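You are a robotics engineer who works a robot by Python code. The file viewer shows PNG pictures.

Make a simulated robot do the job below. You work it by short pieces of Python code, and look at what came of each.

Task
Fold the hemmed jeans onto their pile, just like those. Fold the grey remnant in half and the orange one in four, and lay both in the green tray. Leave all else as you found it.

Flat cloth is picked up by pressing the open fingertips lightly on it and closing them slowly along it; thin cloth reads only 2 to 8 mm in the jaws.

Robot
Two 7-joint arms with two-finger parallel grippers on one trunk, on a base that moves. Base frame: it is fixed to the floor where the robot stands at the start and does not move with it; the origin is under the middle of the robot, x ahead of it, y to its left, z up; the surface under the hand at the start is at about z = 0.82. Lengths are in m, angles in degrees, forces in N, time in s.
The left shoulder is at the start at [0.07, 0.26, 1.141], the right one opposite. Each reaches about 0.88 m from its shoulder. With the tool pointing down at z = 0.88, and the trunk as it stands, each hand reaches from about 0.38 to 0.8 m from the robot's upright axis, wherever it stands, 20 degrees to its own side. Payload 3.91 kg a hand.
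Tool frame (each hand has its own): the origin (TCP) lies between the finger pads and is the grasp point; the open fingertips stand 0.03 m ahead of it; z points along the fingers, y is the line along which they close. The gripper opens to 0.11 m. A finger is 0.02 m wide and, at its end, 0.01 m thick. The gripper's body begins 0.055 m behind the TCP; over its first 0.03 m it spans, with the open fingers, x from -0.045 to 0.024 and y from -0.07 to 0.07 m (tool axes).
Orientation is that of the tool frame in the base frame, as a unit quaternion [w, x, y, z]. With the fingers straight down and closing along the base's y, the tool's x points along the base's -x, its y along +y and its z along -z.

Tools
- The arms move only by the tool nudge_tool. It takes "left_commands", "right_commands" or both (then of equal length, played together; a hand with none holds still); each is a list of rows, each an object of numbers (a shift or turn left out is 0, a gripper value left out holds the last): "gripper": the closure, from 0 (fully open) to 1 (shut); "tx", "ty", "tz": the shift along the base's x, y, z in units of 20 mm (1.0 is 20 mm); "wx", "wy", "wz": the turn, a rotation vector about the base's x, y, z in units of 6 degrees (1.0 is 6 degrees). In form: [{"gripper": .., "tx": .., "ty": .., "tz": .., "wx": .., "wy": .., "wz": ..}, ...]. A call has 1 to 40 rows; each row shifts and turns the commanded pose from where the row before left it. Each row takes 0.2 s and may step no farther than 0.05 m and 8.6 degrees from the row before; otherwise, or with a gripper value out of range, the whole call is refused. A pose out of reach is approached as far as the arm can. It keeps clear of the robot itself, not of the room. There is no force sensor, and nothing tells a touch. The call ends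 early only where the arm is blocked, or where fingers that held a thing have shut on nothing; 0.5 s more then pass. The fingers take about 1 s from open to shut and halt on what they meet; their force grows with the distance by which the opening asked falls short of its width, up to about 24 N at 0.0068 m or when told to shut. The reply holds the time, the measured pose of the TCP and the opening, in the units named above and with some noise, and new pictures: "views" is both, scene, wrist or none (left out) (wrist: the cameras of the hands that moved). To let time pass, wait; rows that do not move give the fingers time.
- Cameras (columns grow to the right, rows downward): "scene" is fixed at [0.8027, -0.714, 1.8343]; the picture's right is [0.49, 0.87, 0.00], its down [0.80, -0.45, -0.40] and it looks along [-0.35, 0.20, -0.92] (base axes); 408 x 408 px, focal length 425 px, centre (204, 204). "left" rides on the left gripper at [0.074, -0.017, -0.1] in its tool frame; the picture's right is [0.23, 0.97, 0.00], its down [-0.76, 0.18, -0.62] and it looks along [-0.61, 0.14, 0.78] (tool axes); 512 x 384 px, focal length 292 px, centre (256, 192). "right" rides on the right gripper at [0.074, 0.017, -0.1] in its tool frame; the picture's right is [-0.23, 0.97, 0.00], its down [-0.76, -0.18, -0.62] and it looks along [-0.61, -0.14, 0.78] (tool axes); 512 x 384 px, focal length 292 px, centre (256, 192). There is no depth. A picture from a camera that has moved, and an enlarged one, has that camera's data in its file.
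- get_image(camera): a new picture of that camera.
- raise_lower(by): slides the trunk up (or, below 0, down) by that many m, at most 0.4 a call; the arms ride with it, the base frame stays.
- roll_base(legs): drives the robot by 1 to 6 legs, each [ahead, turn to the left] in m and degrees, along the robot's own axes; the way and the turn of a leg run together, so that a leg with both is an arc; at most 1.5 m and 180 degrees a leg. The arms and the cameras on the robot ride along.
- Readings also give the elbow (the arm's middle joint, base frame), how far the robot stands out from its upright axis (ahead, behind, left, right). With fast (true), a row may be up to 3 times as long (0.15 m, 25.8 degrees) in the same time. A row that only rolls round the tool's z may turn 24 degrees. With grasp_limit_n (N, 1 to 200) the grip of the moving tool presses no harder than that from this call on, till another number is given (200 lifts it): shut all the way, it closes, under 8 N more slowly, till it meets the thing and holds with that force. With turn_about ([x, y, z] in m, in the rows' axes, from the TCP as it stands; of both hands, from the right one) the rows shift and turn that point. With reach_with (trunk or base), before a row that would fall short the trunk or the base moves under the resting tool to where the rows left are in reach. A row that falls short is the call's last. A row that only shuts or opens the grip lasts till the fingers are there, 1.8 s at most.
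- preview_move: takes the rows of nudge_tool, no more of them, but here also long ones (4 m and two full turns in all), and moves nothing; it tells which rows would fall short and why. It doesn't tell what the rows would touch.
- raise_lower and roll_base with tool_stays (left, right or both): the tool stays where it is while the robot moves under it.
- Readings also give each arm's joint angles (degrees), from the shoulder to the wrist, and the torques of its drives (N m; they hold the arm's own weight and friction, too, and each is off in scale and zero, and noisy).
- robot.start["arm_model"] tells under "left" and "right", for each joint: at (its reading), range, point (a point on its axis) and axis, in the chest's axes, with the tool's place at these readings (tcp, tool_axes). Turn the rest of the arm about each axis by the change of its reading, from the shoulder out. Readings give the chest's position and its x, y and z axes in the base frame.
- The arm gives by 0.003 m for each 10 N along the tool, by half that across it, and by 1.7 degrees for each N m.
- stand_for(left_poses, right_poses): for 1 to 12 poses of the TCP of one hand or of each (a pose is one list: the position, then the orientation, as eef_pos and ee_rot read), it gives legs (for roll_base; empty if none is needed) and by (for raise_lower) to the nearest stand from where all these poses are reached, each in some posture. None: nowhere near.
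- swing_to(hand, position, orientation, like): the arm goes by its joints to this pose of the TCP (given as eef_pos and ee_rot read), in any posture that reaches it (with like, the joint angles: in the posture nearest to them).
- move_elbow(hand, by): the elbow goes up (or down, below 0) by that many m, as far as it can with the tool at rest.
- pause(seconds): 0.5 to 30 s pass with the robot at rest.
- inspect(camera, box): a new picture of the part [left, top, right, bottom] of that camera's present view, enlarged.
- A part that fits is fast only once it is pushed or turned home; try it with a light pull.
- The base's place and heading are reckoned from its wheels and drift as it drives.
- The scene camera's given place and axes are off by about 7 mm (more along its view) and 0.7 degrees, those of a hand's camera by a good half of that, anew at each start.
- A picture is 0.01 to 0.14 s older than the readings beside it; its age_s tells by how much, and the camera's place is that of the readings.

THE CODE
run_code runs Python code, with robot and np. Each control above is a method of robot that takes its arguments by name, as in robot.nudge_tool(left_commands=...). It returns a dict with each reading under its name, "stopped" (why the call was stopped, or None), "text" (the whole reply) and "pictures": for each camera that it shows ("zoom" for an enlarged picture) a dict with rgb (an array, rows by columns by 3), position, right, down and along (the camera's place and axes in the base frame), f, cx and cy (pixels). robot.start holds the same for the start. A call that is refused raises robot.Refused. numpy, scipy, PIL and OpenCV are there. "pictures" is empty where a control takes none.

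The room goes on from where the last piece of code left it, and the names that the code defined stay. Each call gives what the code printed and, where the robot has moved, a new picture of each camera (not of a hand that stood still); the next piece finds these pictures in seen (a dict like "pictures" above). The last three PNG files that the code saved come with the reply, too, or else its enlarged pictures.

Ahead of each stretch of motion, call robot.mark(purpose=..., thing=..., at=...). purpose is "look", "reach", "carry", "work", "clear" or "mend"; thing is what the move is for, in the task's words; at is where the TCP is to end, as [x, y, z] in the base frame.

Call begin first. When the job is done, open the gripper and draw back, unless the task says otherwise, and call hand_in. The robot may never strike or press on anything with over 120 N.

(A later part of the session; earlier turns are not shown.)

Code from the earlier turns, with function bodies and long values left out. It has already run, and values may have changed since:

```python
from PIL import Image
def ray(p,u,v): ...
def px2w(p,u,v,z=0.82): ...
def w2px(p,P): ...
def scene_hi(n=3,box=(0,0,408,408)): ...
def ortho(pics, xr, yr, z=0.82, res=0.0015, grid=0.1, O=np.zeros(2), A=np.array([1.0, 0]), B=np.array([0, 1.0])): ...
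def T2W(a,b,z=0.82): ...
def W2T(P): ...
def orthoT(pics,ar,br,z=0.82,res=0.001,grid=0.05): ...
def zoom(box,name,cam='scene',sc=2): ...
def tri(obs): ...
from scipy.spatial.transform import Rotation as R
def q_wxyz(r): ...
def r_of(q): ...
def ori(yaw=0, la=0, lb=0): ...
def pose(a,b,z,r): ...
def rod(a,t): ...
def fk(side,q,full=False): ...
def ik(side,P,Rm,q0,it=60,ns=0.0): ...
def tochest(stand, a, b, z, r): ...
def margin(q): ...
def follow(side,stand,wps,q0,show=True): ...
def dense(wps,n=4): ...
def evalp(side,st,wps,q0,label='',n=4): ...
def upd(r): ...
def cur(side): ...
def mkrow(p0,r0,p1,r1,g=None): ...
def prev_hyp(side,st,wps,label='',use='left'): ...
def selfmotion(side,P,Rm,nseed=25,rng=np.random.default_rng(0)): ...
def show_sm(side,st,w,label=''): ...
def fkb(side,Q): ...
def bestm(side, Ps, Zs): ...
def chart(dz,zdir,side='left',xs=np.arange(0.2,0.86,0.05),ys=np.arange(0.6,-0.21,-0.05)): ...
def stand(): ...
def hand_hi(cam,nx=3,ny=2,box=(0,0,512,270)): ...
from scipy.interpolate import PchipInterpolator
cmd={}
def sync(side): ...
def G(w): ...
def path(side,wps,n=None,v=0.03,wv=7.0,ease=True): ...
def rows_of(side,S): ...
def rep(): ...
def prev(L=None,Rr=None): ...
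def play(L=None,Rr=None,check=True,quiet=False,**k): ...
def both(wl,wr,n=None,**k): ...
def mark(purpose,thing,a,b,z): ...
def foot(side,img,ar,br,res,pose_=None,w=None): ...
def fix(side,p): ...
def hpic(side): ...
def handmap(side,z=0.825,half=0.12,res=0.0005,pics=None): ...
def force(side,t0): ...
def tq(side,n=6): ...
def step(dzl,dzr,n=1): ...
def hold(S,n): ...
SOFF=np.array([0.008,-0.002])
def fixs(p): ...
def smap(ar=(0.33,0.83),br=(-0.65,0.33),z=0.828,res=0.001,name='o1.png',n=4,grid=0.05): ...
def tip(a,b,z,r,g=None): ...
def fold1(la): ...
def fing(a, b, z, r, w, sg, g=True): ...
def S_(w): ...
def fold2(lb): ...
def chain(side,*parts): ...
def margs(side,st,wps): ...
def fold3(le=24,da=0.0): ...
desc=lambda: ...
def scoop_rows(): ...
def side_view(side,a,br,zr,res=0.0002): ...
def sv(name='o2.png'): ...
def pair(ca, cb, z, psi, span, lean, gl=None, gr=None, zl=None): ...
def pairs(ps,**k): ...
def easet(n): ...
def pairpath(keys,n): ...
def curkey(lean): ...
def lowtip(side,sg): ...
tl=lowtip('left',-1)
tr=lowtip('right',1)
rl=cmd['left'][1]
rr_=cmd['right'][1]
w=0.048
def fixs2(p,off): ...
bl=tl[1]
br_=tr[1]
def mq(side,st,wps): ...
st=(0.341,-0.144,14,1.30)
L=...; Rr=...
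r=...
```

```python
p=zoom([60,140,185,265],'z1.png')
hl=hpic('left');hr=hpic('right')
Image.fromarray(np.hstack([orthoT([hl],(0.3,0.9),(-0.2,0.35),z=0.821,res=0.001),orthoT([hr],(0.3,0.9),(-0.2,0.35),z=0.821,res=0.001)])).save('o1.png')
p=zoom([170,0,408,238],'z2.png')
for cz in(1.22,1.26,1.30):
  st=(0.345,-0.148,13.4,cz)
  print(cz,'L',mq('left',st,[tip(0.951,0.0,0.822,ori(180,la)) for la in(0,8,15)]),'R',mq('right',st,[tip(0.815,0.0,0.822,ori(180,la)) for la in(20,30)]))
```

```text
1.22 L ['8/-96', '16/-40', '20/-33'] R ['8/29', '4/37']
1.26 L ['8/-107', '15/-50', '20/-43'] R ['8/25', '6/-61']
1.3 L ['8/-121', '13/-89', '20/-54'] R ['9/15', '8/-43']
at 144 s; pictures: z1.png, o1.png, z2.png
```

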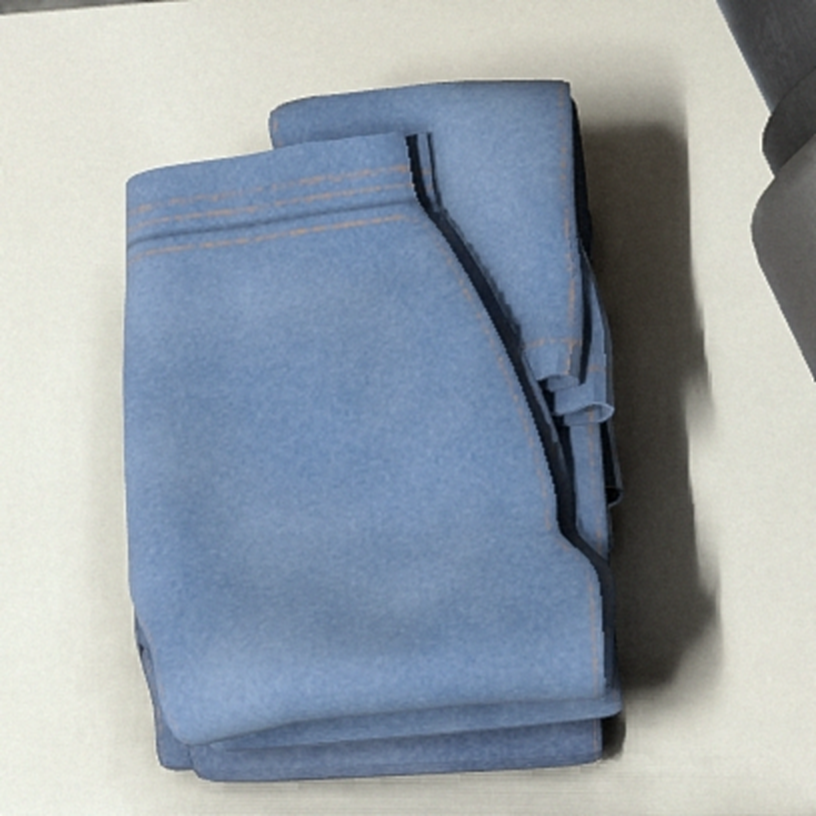

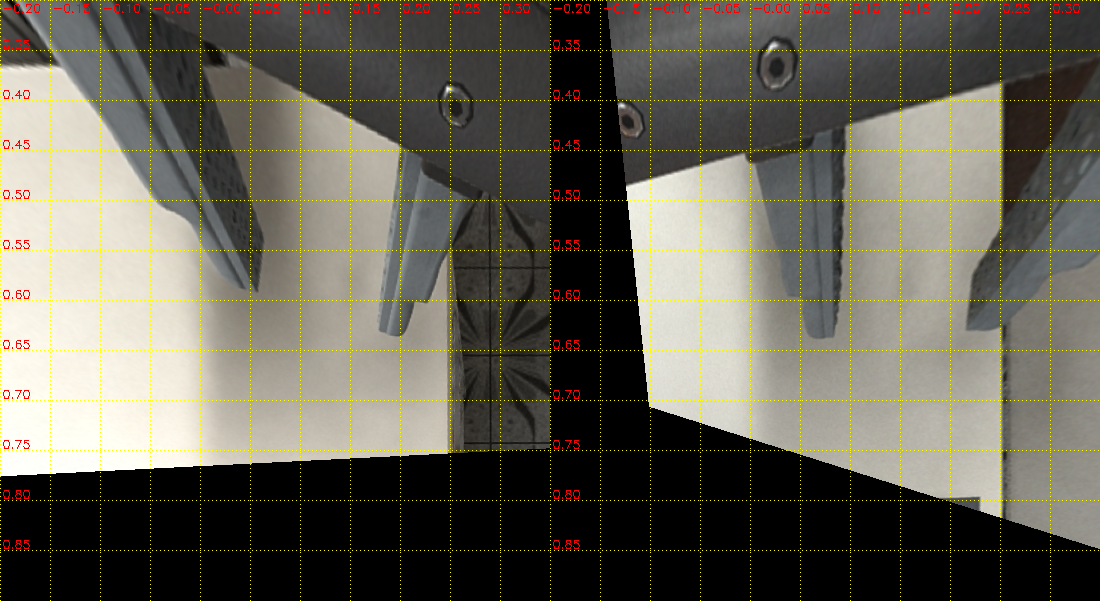

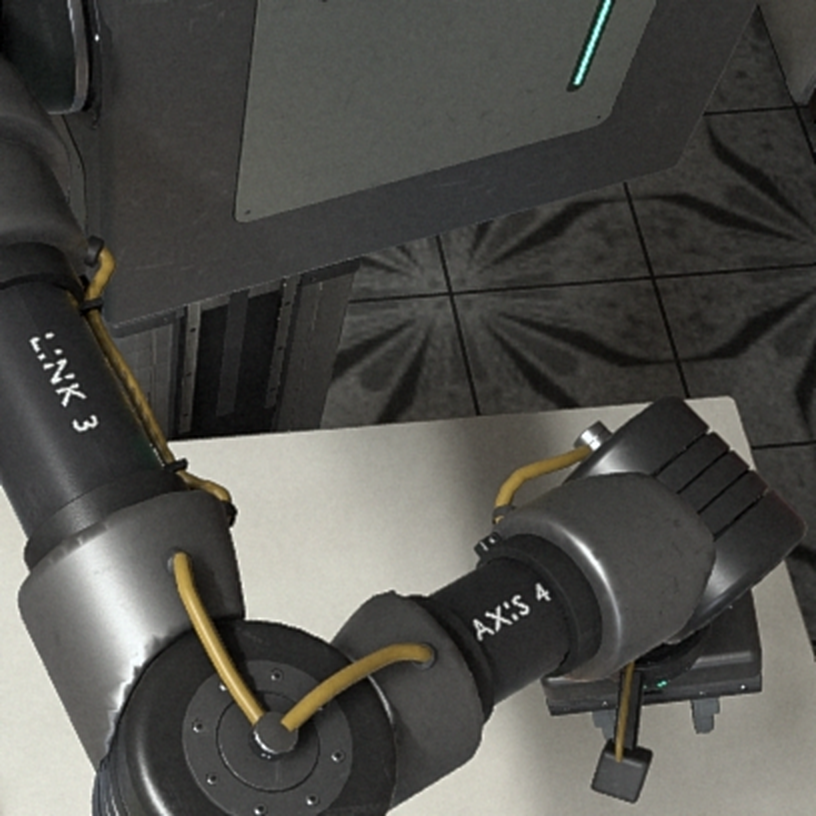

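```python
for z in (1.15,1.2,1.25):
    c=[W2T(px2w(fixs(p),u/2,v/2,z)) for u,v in((115,325),(678,162))];st=stand()
    print(z,[R.from_euler('z',-st[2],degrees=True).apply(x-[st[0],st[1],0]).round(3) for x in c])
r=upd(robot.raise_lower(by=-0.07));sync('left');sync('right')
oGL=ori(180,11);oGR=ori(180,28);wp=0.028
L,Rr=both([tip(0.88,0.14,0.93,ori(178,8,-8),G(wp)),tip(0.952,0.005,0.865,oGL,G(wp))],[tip(0.76,0.0,0.92,ori(178,20,6),G(wp)),tip(0.818,0.005,0.865,oGR,G(wp))],v=0.035)
r=play(L,Rr)
if r: Image.fromarray(np.hstack([handmap('right',0.822,half=0.08,res=0.0003)[:530],handmap('left',0.822,half=0.08,res=0.0003)[:530]])).save('o2.png')
```

```text
1.15 [array([ 0.122, -0.158,  1.15 ]), array([0.116, 0.207, 1.15 ])]
1.2 [array([ 0.159, -0.171,  1.2  ]), array([0.153, 0.168, 1.2  ])]
1.25 [array([ 0.196, -0.183,  1.25 ]), array([0.191, 0.129, 1.25 ])]
preview: every row is in reach
l T [0.9465 0.0041 0.8926] err mm [ 0.2 -0.9 -1.8] ang 0.2 w 0.0296 q [  88.   -7. -123.   58.  -55.    5.  -33.] tq [23.53, -1.04, 6.75, -1.63, 0.43, -0.18, 0.01]
r T [0.8044 0.0042 0.8911] err mm [ 0.5 -0.8 -0.4] ang 0.1 w 0.0283 q [  88.  -19. -124.   88.  -72.  -24.   34.] tq [18.33, 0.88, 5.44, -0.74, -0.56, -0.51, 0.16]
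stand [ 0.345 -0.149 13.4    1.288] stopped None
at 149 s; pictures: scene, right, left, o2.png
```

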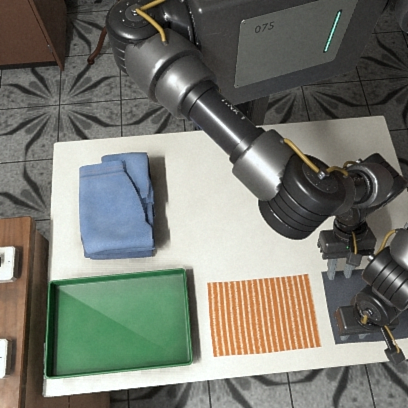

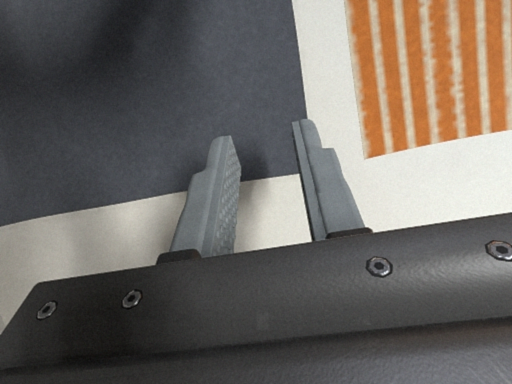

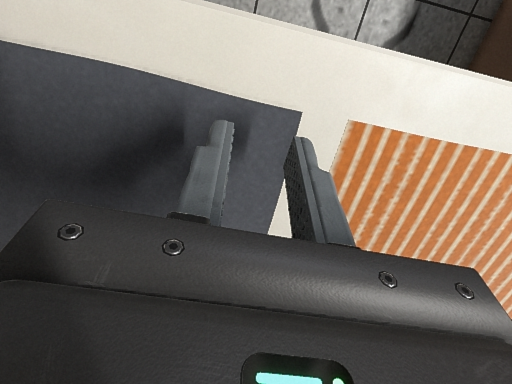

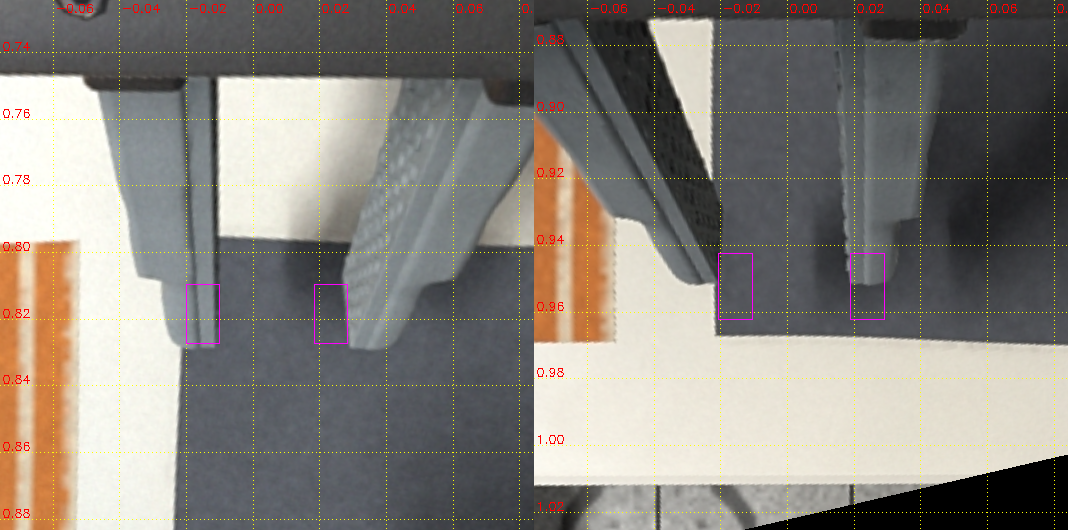

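```python
L,Rr=both([tip(0.950,-0.001,0.84,oGL),tip(0.950,-0.0015,0.822,oGL)],[tip(0.816,-0.001,0.84,oGR),tip(0.816,-0.0015,0.8245,oGR)],v=0.012)
r=play(L,Rr)
if r: Image.fromarray(np.hstack([handmap('right',0.822,half=0.08,res=0.0003)[:530],handmap('left',0.822,half=0.08,res=0.0003)[:530]])).save('o2.png')
```

```text
preview: every row is in reach
l T [ 0.9444 -0.0026  0.8533] err mm [ 0.2 -1.1  1.9] ang 0.3 w 0.0268 q [  82.  -10. -125.   52.  -52.    5.  -35.] tq [19.86, -1.52, 4.93, -0.25, -0.01, 0.23, 0.09]
r T [ 0.8025 -0.0018  0.8527] err mm [ 0.5 -0.3  1.7] ang 0.4 w 0.0283 q [  82.  -18. -125.   83.  -71.  -29.   30.] tq [16.11, -1.04, 5.09, 0.38, -0.02, 0.04, 0.1]
stand [ 0.345 -0.149 13.4    1.291] stopped None
at 151 s; pictures: scene, right, left, o2.png
```

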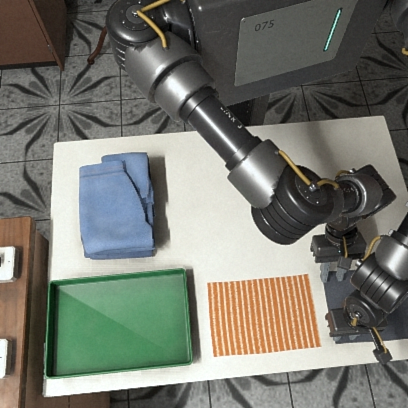

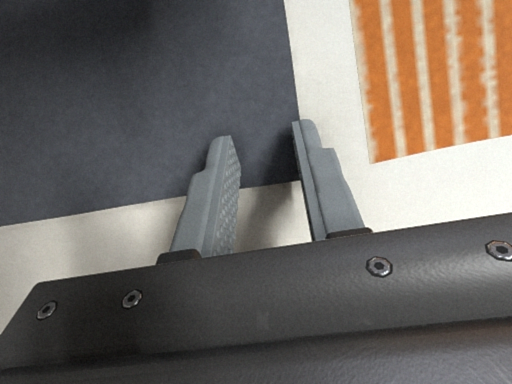

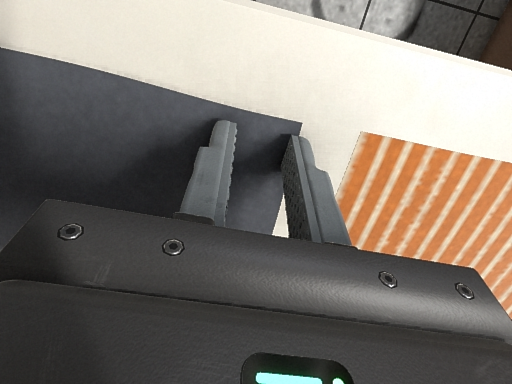

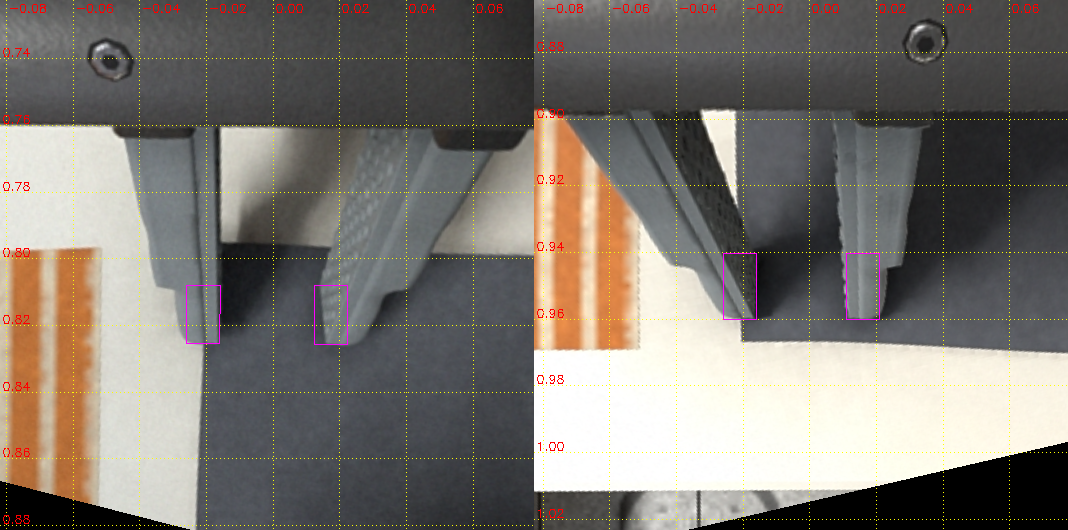

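```python
mark('work','grey remnant',0.802,0.0,0.851)
def closing(side,w0,n=7,dz=-0.0006,shift=(0,0)):
    p_,r_,g_=cmd[side];d=T2W(shift[0],shift[1],0)
    return hold([(p_+[0,0,dz]+d*(k+1)/n,r_,G(w0*(1-(k+1)/n))) for k in range(n)],2)
r=play(closing('left',wp),closing('right',wp),grasp_limit_n=15)
p3=zoom([150,60,370,225],'z3.png','left',sc=2);p2=zoom([150,60,370,225],'z2.png','right',sc=2)
```

```text
preview: every row is in reach
l T [ 0.944  -0.0019  0.8533] err mm [-0.3 -0.4  2.5] ang 0.3 w 0.0021 q [  82.  -10. -125.   51.  -52.    5.  -35.] tq [18.64, -1.7, 4.84, -1.11, 0.36, 0.17, 0.03]
r T [ 0.8027 -0.0019  0.8527] err mm [ 0.8 -0.4  2.3] ang 0.3 w 0.0081 q [  82.  -18. -125.   83.  -71.  -29.   30.] tq [16.07, -0.77, 5.06, 0.45, -0.2, 0.34, 0.14]
stand [ 0.345 -0.149 13.4    1.291] stopped None
at 154 s; pictures: scene, right, left, z3.png, z2.png
```

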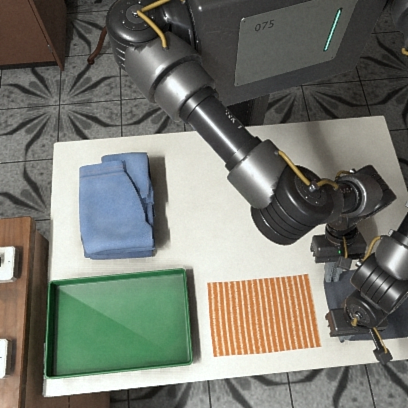

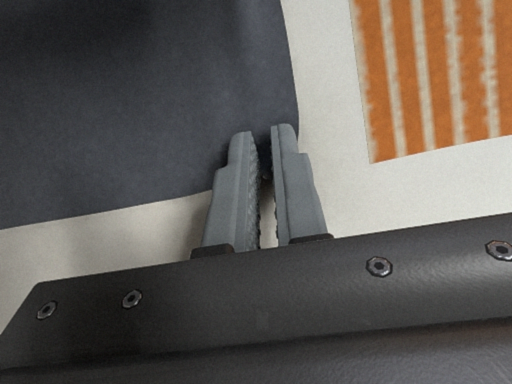

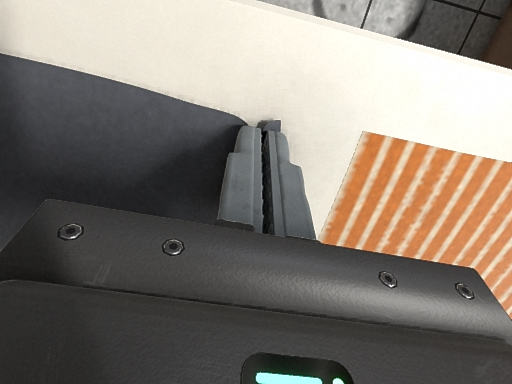

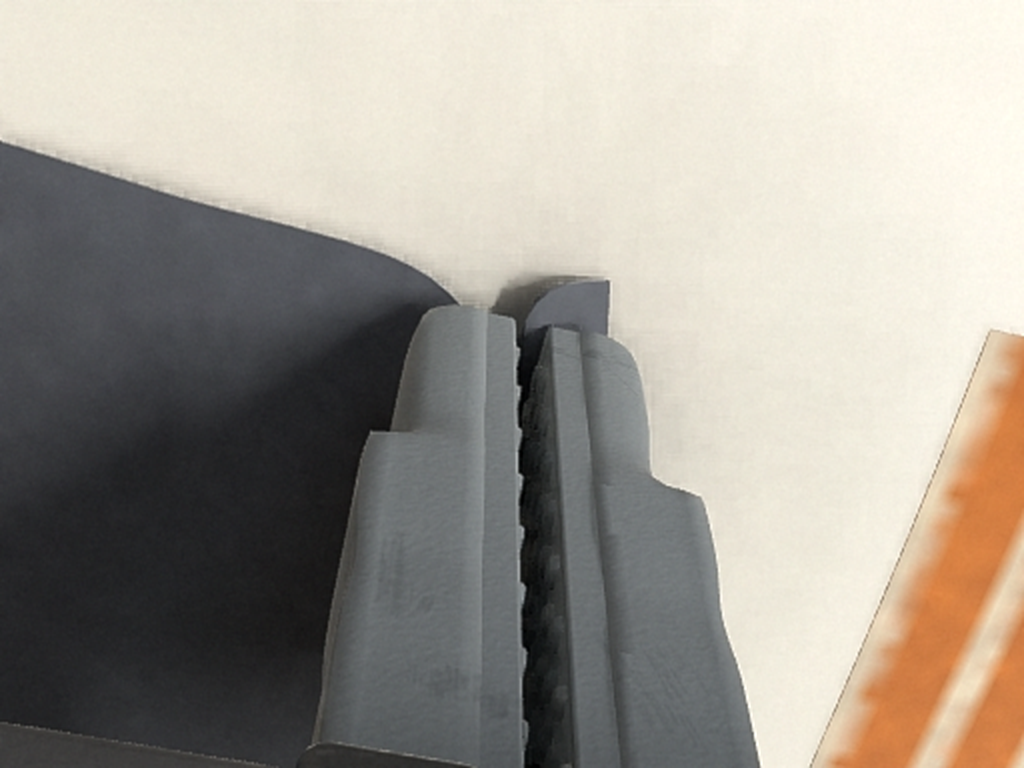

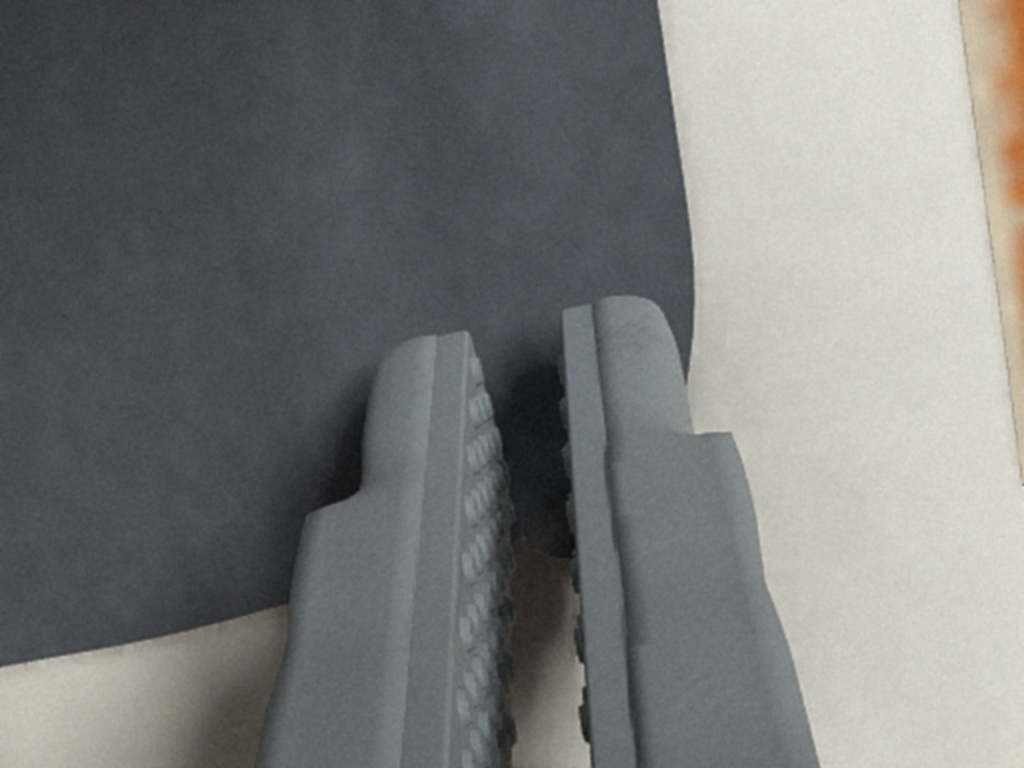

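```python
r=play([cmd['left']]*2,[cmd['right']]*2,check=False,grasp_limit_n=200)
p2=zoom([150,60,370,225],'z2.png','right',sc=2)
L,Rr=both([tip(0.950,0.002,0.85,oGL)],[tip(0.816,0.002,0.852,oGR)],n=4)
r=play(L,Rr)
p3=zoom([150,60,370,225],'z3.png','left',sc=2);p2=zoom([150,60,370,225],'z1.png','right',sc=2)
```

```text
l T [ 0.9437 -0.002   0.8533] err mm [-0.5 -0.5  2.5] ang 0.4 w 0.0021 q [  82.  -10. -125.   52.  -52.    5.  -35.] tq [18.56, -1.57, 4.61, -0.55, 0.27, 0.36, 0.07]
r T [ 0.8027 -0.0016  0.8526] err mm [ 0.8 -0.1  2.2] ang 0.7 w 0.0065 q [  82.  -18. -125.   83.  -71.  -30.   30.] tq [14.81, -1.25, 4.56, 0.49, -0.08, 0.35, 0.21]
stand [ 0.345 -0.149 13.4    1.291] stopped None
preview: every row is in reach
l T [0.9445 0.0016 0.8782] err mm [ 0.2 -0.4 -1.2] ang 0.3 w 0.0018 q [  86.   -8. -123.   56.  -54.    4.  -33.] tq [24.17, -2.02, 6.5, -2.16, 0.46, -0.22, 0.0]
r T [0.8032 0.0012 0.8782] err mm [ 1.2 -0.8 -0.3] ang 0.4 w 0.0062 q [  85.  -18. -122.   86.  -74.  -28.   32.] tq [17.76, -1.01, 6.13, -0.22, -0.38, -0.27, 0.19]
stand [ 0.345 -0.149 13.4    1.291] stopped None
at 156 s; pictures: scene, right, left, z2.png, z3.png, z1.png
```

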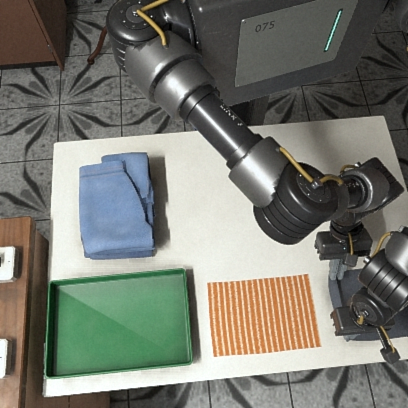

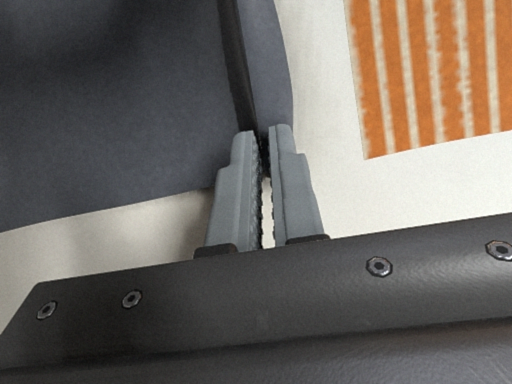

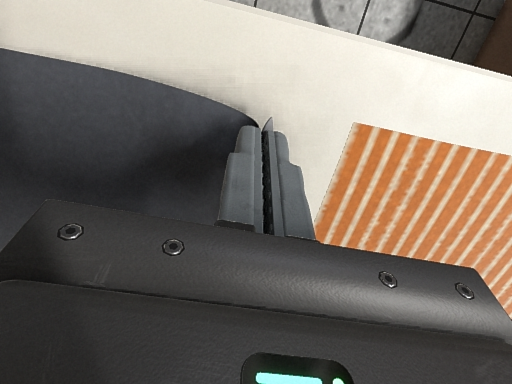

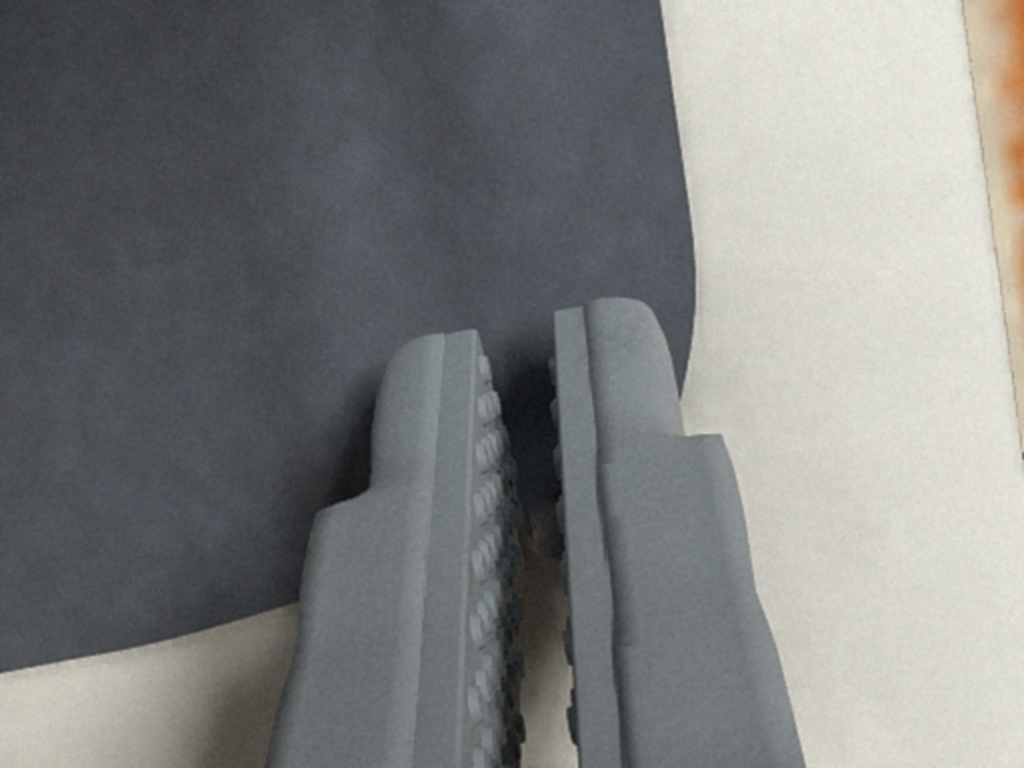

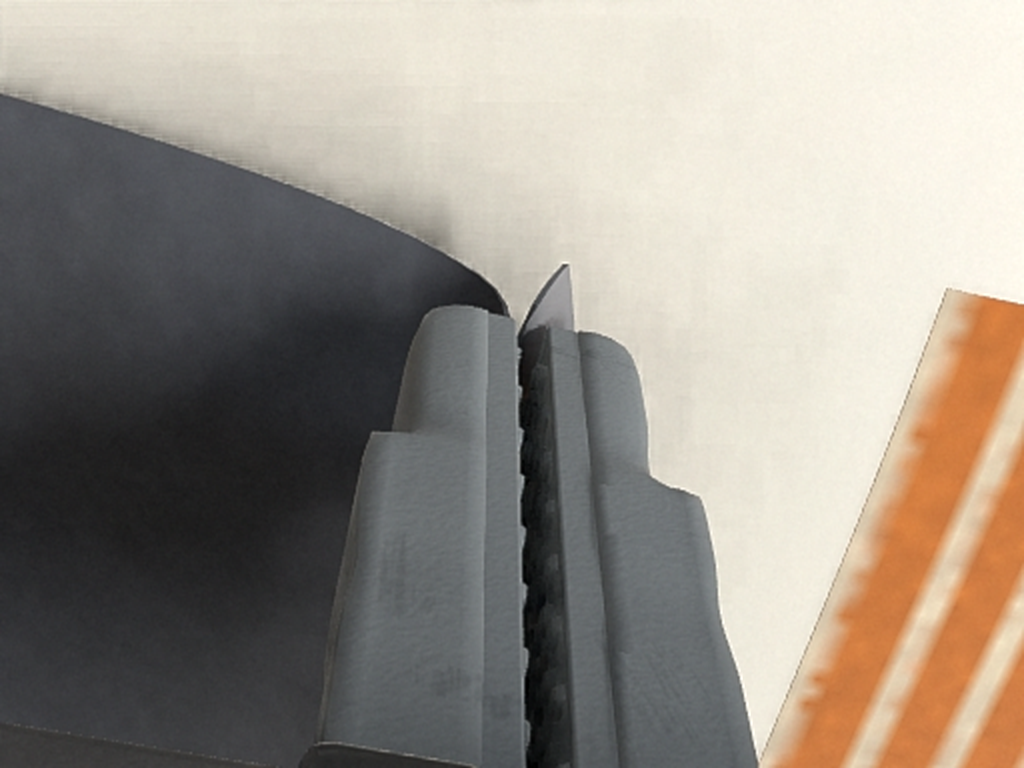

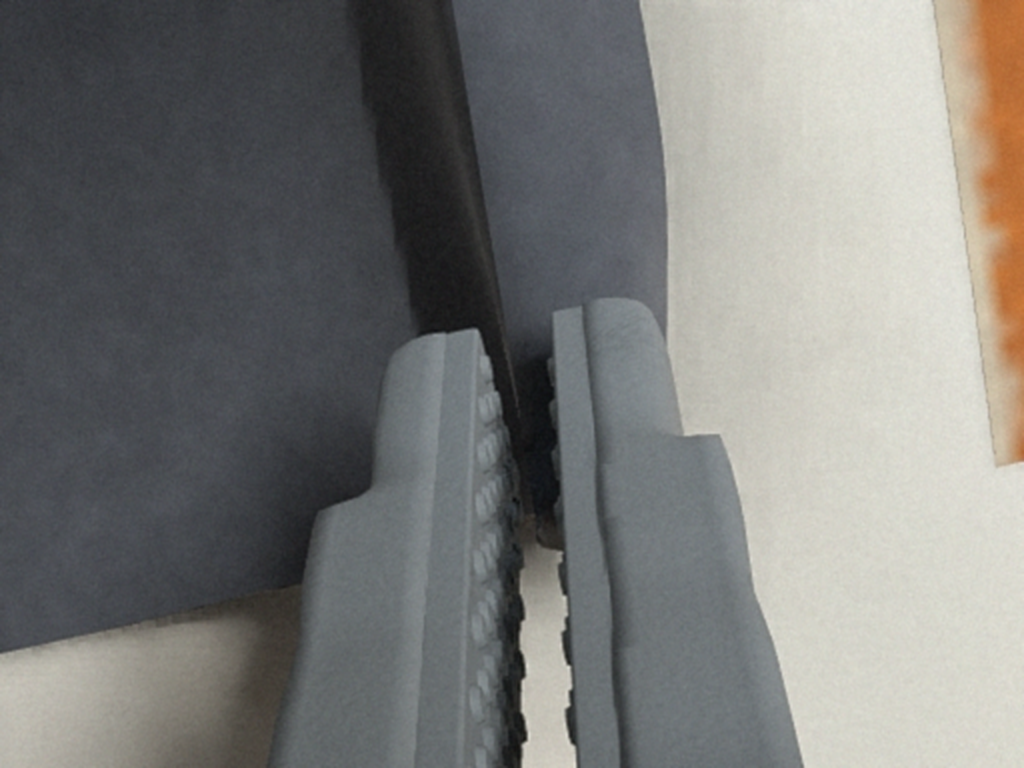

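```python
def pair2(ca,cb,z,phi,span,laL,laR,fwd):
    Rz=R.from_euler('z',phi,degrees=True);u=Rz.apply([1,0,0])
    return (tip(ca+u[0]*span/2,cb+u[1]*span/2,z,Rz*ori(180,laL,-fwd)),tip(ca-u[0]*span/2,cb-u[1]*span/2,z,Rz*ori(180,laR,-fwd)))
def pairpath2(keys,n,f2=None):
    f2=f2 or pair2
    K=np.array(keys,float);d=np.maximum(np.linalg.norm(np.diff(K[:,:3],axis=0),axis=1),np.abs(np.diff(K[:,3]))*0.004)+1e-4
    s=np.r_[0,np.cumsum(d)];f=PchipInterpolator(s,K);L=[];Rr=[]
    for u in easet(n)*s[-1]:
        l_,r_=f2(*f(u));L.append((T2W(*l_[:3]),l_[3],cmd['left'][2]));Rr.append((T2W(*r_[:3]),r_[3],cmd['right'][2]))
    return L,Rr
keys=[(0.883,0.002,0.851,0,0.134,11,28,0),(0.883,0.02,0.95,0,0.134,10,27,0),(0.885,0.02,1.04,15,0.134,6,24,0),(0.893,-0.005,1.09,65,0.134,2,20,0),(0.906,-0.043,1.10,131.4,0.134,-3,16,4)]
L,Rr=pairpath2(keys,34)
prev(L,Rr)
st2=(0.345,-0.149,-28,1.29)
ks=[(0.835,-0.44,1.10,90,0.134,-3,16,4),(0.835,-0.44,1.04,90,0.134,-3,16,4),(0.955,-0.44,0.92,90,0.134,-3,16,12),(0.865,-0.44,0.835,90,0.134,-3,16,25),(0.82,-0.44,0.84,90,0.134,-3,16,0)]
print(mq('left',st2,[pair2(*k)[0] for k in ks]),mq('right',st2,[pair2(*k)[1] for k in ks]))
```

```text
preview: every row is in reach
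['23/120', '23/120', '22/96', '16/115', '22/108'] ['27/-137', '27/-137', '12/-158', '43/-162', '27/-149']
at 156 s; pictures: scene
```

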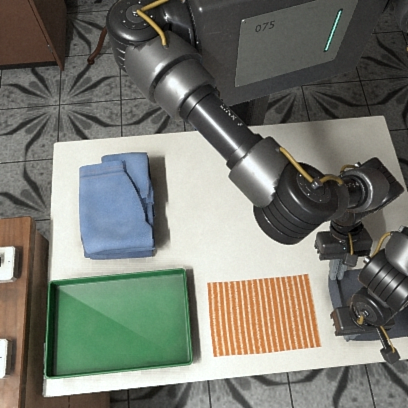

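```python
mark('carry','grey remnant',0.835,-0.507,1.13)
r=play(L,Rr,check=False)
```

```text
clock: 161.5
left_eef_pos: [0.836, -0.3259, 1.1248]
left_ee_rot: [0.007, 0.833, 0.553, 0.002]
left_width: 0.0018
left_joint angles: [114.9, 1.9, -117.6, 76.9, -68.8, 29.6, 63.0]
left_joint torques: [22.84, 1.59, 6.58, -3.8, 0.15, 0.21, 0.0]
left_elbow: [0.711, -0.115, 1.436]
right_eef_pos: [0.7801, -0.4582, 1.1248]
right_ee_rot: [-0.084, 0.821, 0.548, 0.135]
right_width: 0.0
right_joint angles: [113.3, 19.8, -111.5, 98.2, -54.5, 18.6, -85.0]
right_joint torques: [21.21, 0.64, 7.43, -2.73, 0.62, -0.12, 0.17]
right_elbow: [0.585, -0.708, 1.424]
left joints allow a turn about the tool's z of: [250.0, -110.0]
right joints allow a turn about the tool's z of: [260.0, -100.0]
trunk travel left (down, up): [-0.8, 0.14]
robot x, y, heading: [0.2529, -0.2772, -10.9]
stands out: [0.64, 0.28, 0.33, 0.43]
chest position: [0.2513, -0.2752, 1.2898]
chest axes: [[0.9815, -0.1912, 0.0001], [0.1912, 0.9815, 0.0], [-0.0001, 0.0, 1.0]]
stopped in row 25 (right hand): the held thing left the tool; the commanded pose is now the measured one
l T [0.896  0.047  1.1248] err mm [37.  39.9 -5.1] ang 40.0 w 0.0018 q [ 115.    2. -118.   77.  -69.   30.   63.] tq [22.84, 1.59, 6.58, -3.8, 0.15, 0.21, 0.0]
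r T [ 0.8995 -0.0966  1.1248] err mm [-54.7   4.2  -4. ] ang 39.9 w 0.0 q [ 113.   20. -112.   98.  -54.   19.  -85.] tq [21.21, 0.64, 7.43, -2.73, 0.62, -0.12, 0.17]
stand [ 0.345 -0.149 13.4    1.29 ] stopped stopped in row 25 (right hand): the held thing left the tool; the commanded pose is now the measured one
at 162 s; pictures: scene, right, left
```

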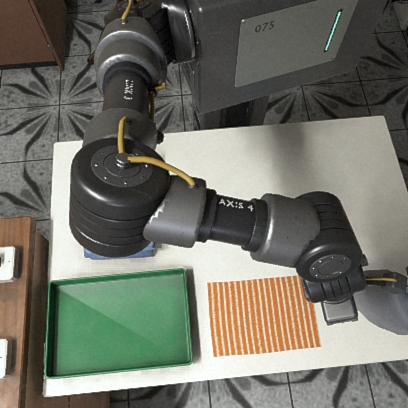

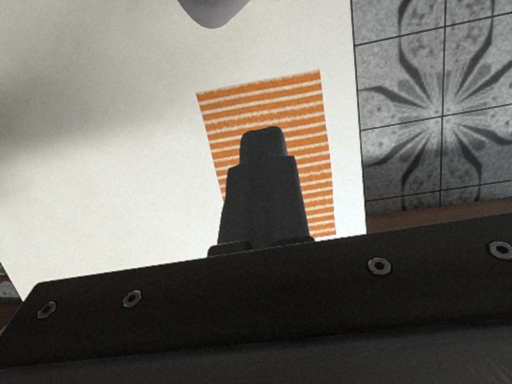

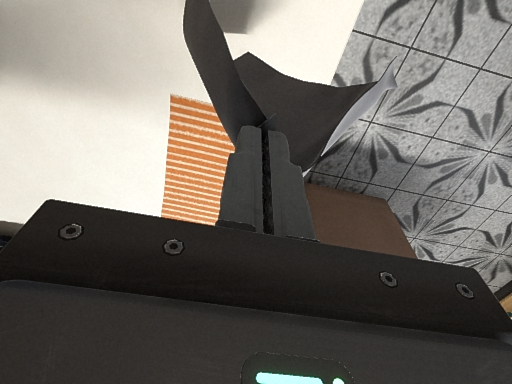

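```python
sync('left');sync('right')
p3=zoom([130,0,430,225],'z3.png','left',sc=2);p=zoom([290,230,408,348],'z1.png');p2=zoom([130,0,330,150],'z2.png','right',sc=2)
```

```text
at 166 s; pictures: z3.png, z1.png, z2.png
```

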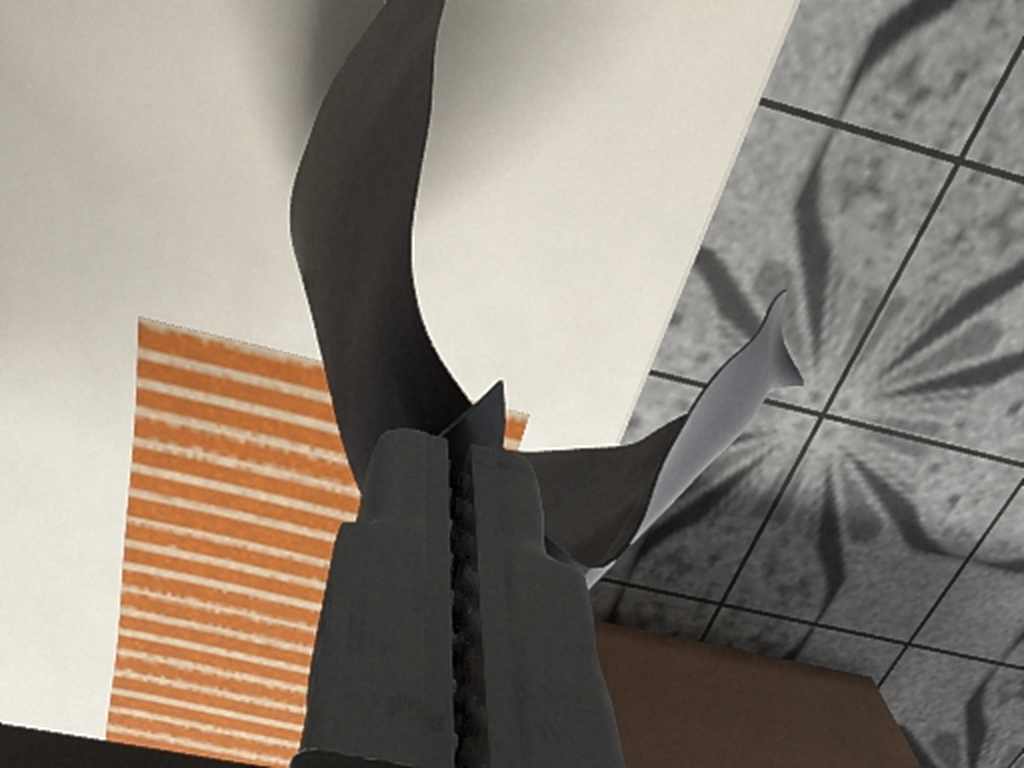

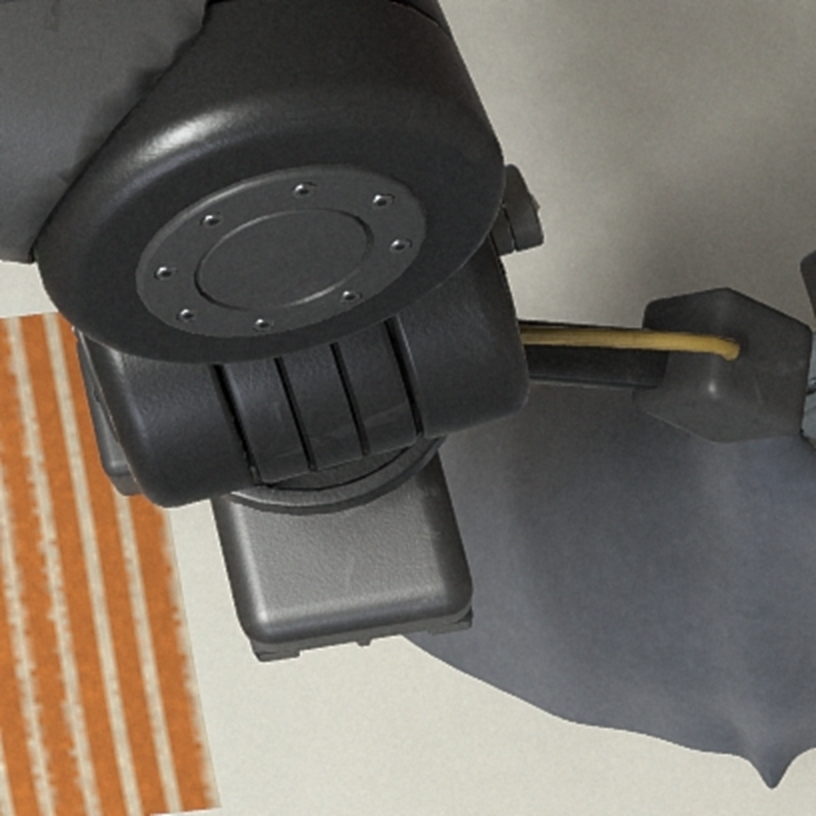

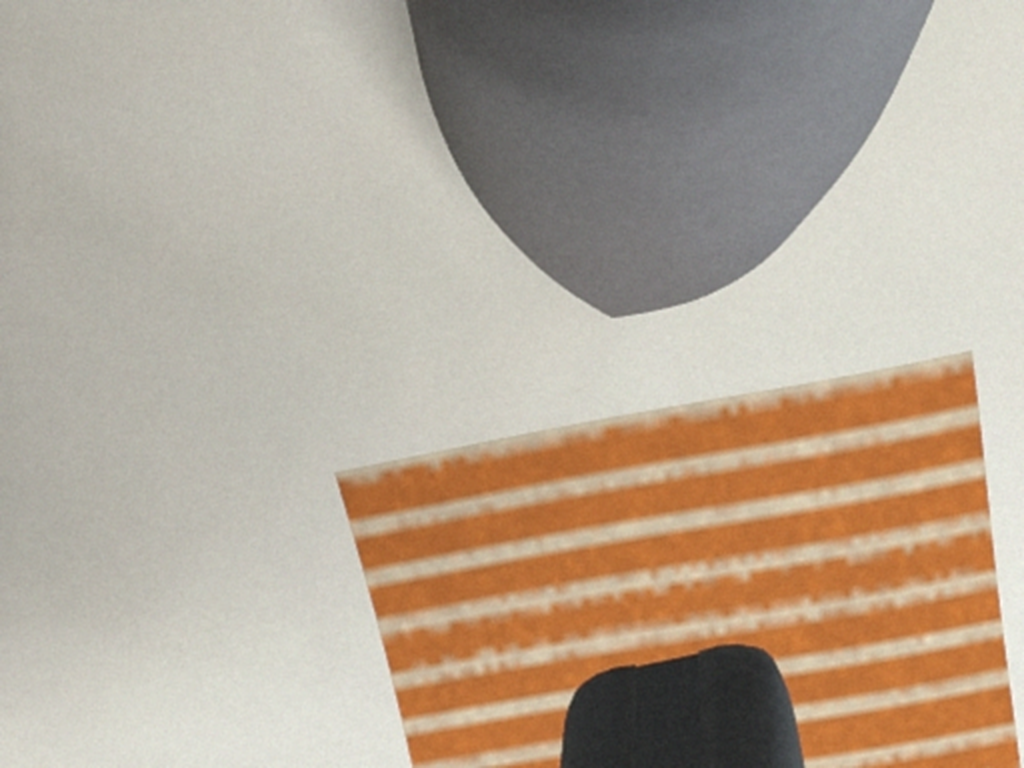

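```python
SO2=SOFF+[-0.002,-0.005]
ps_=fixs2(p,SO2);pl2=fix('left',p3)
for a_,b_ in(((775,785),(785,292)),((775,785),(803,383))):
    X,e=tri([(ps_,a_[0]/2,a_[1]/2),(pl2,b_[0]/2,b_[1]/2)]);print(W2T(X).round(3),e)
print(W2T(px2w(fix('right',p2),612/2,316/2,0.822)).round(3))
im=robot.get_image(camera='left')['pictures']['left'];Image.fromarray(im['rgb']).resize((1024,768)).save('z3.png')
```

```text
[0.985 0.06  0.976] [array([-0.3, -0.3]), array([ 0.5, -0.2])]
[0.986 0.048 1.003] [array([0.3, 0.3]), array([-0.3,  0. ])]
[ 0.881 -0.026  0.822]
at 168 s; pictures: z3.png
```

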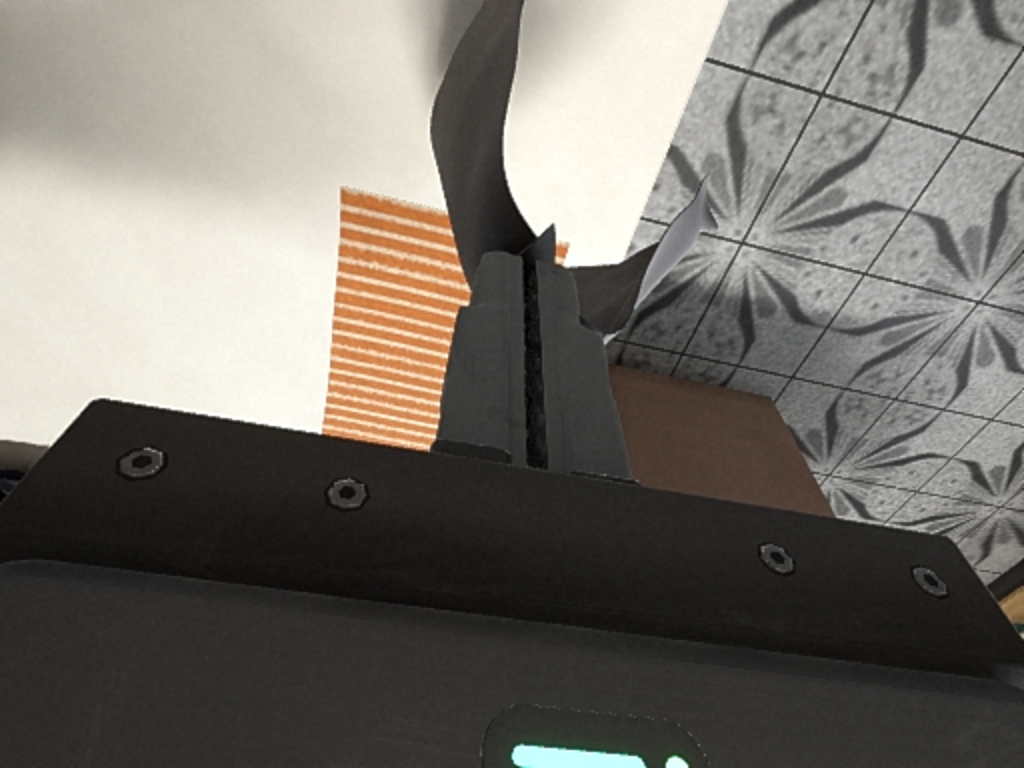

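```python
mark('mend','grey remnant',0.91,-0.11,1.10)
def oz(phi,la,fwd=0): return R.from_euler('z',phi,degrees=True)*ori(180,la,-fwd)
L,Rr=both([tip(0.89,0.05,1.115,oz(70,0)),tip(0.885,0.05,1.125,oz(0,0))],[tip(0.915,-0.115,1.085,oz(112,38),G(0.05))],n=18)
r=play(L,Rr)
r=upd(robot.pause(seconds=1.0))
p3=zoom([130,0,512,286],'z3.png','left',sc=2);p2=zoom([100,0,420,240],'z2.png','right',sc=2);p=zoom([290,230,408,348],'z1.png')
```

```text
preview: every row is in reach
l T [0.8856 0.0497 1.1547] err mm [ 0.6 -0.3 -0.3] ang 0.1 w 0.0018 q [ 125.   -0. -130.   82.  -55.   40.  -21.] tq [21.79, 1.96, 5.82, -4.2, 0.22, 0.06, 0.03]
r T [ 0.9228 -0.1321  1.1084] err mm [ 0.9  0.1 -0.2] ang 0.4 w 0.0502 q [ 106.   32. -112.   92.  -41.   34. -115.] tq [21.81, -0.13, 8.4, -2.21, 1.23, 0.34, 0.13]
stand [ 0.345 -0.149 13.4    1.289] stopped None
at 173 s; pictures: scene, right, left, z3.png, z2.png, z1.png
```

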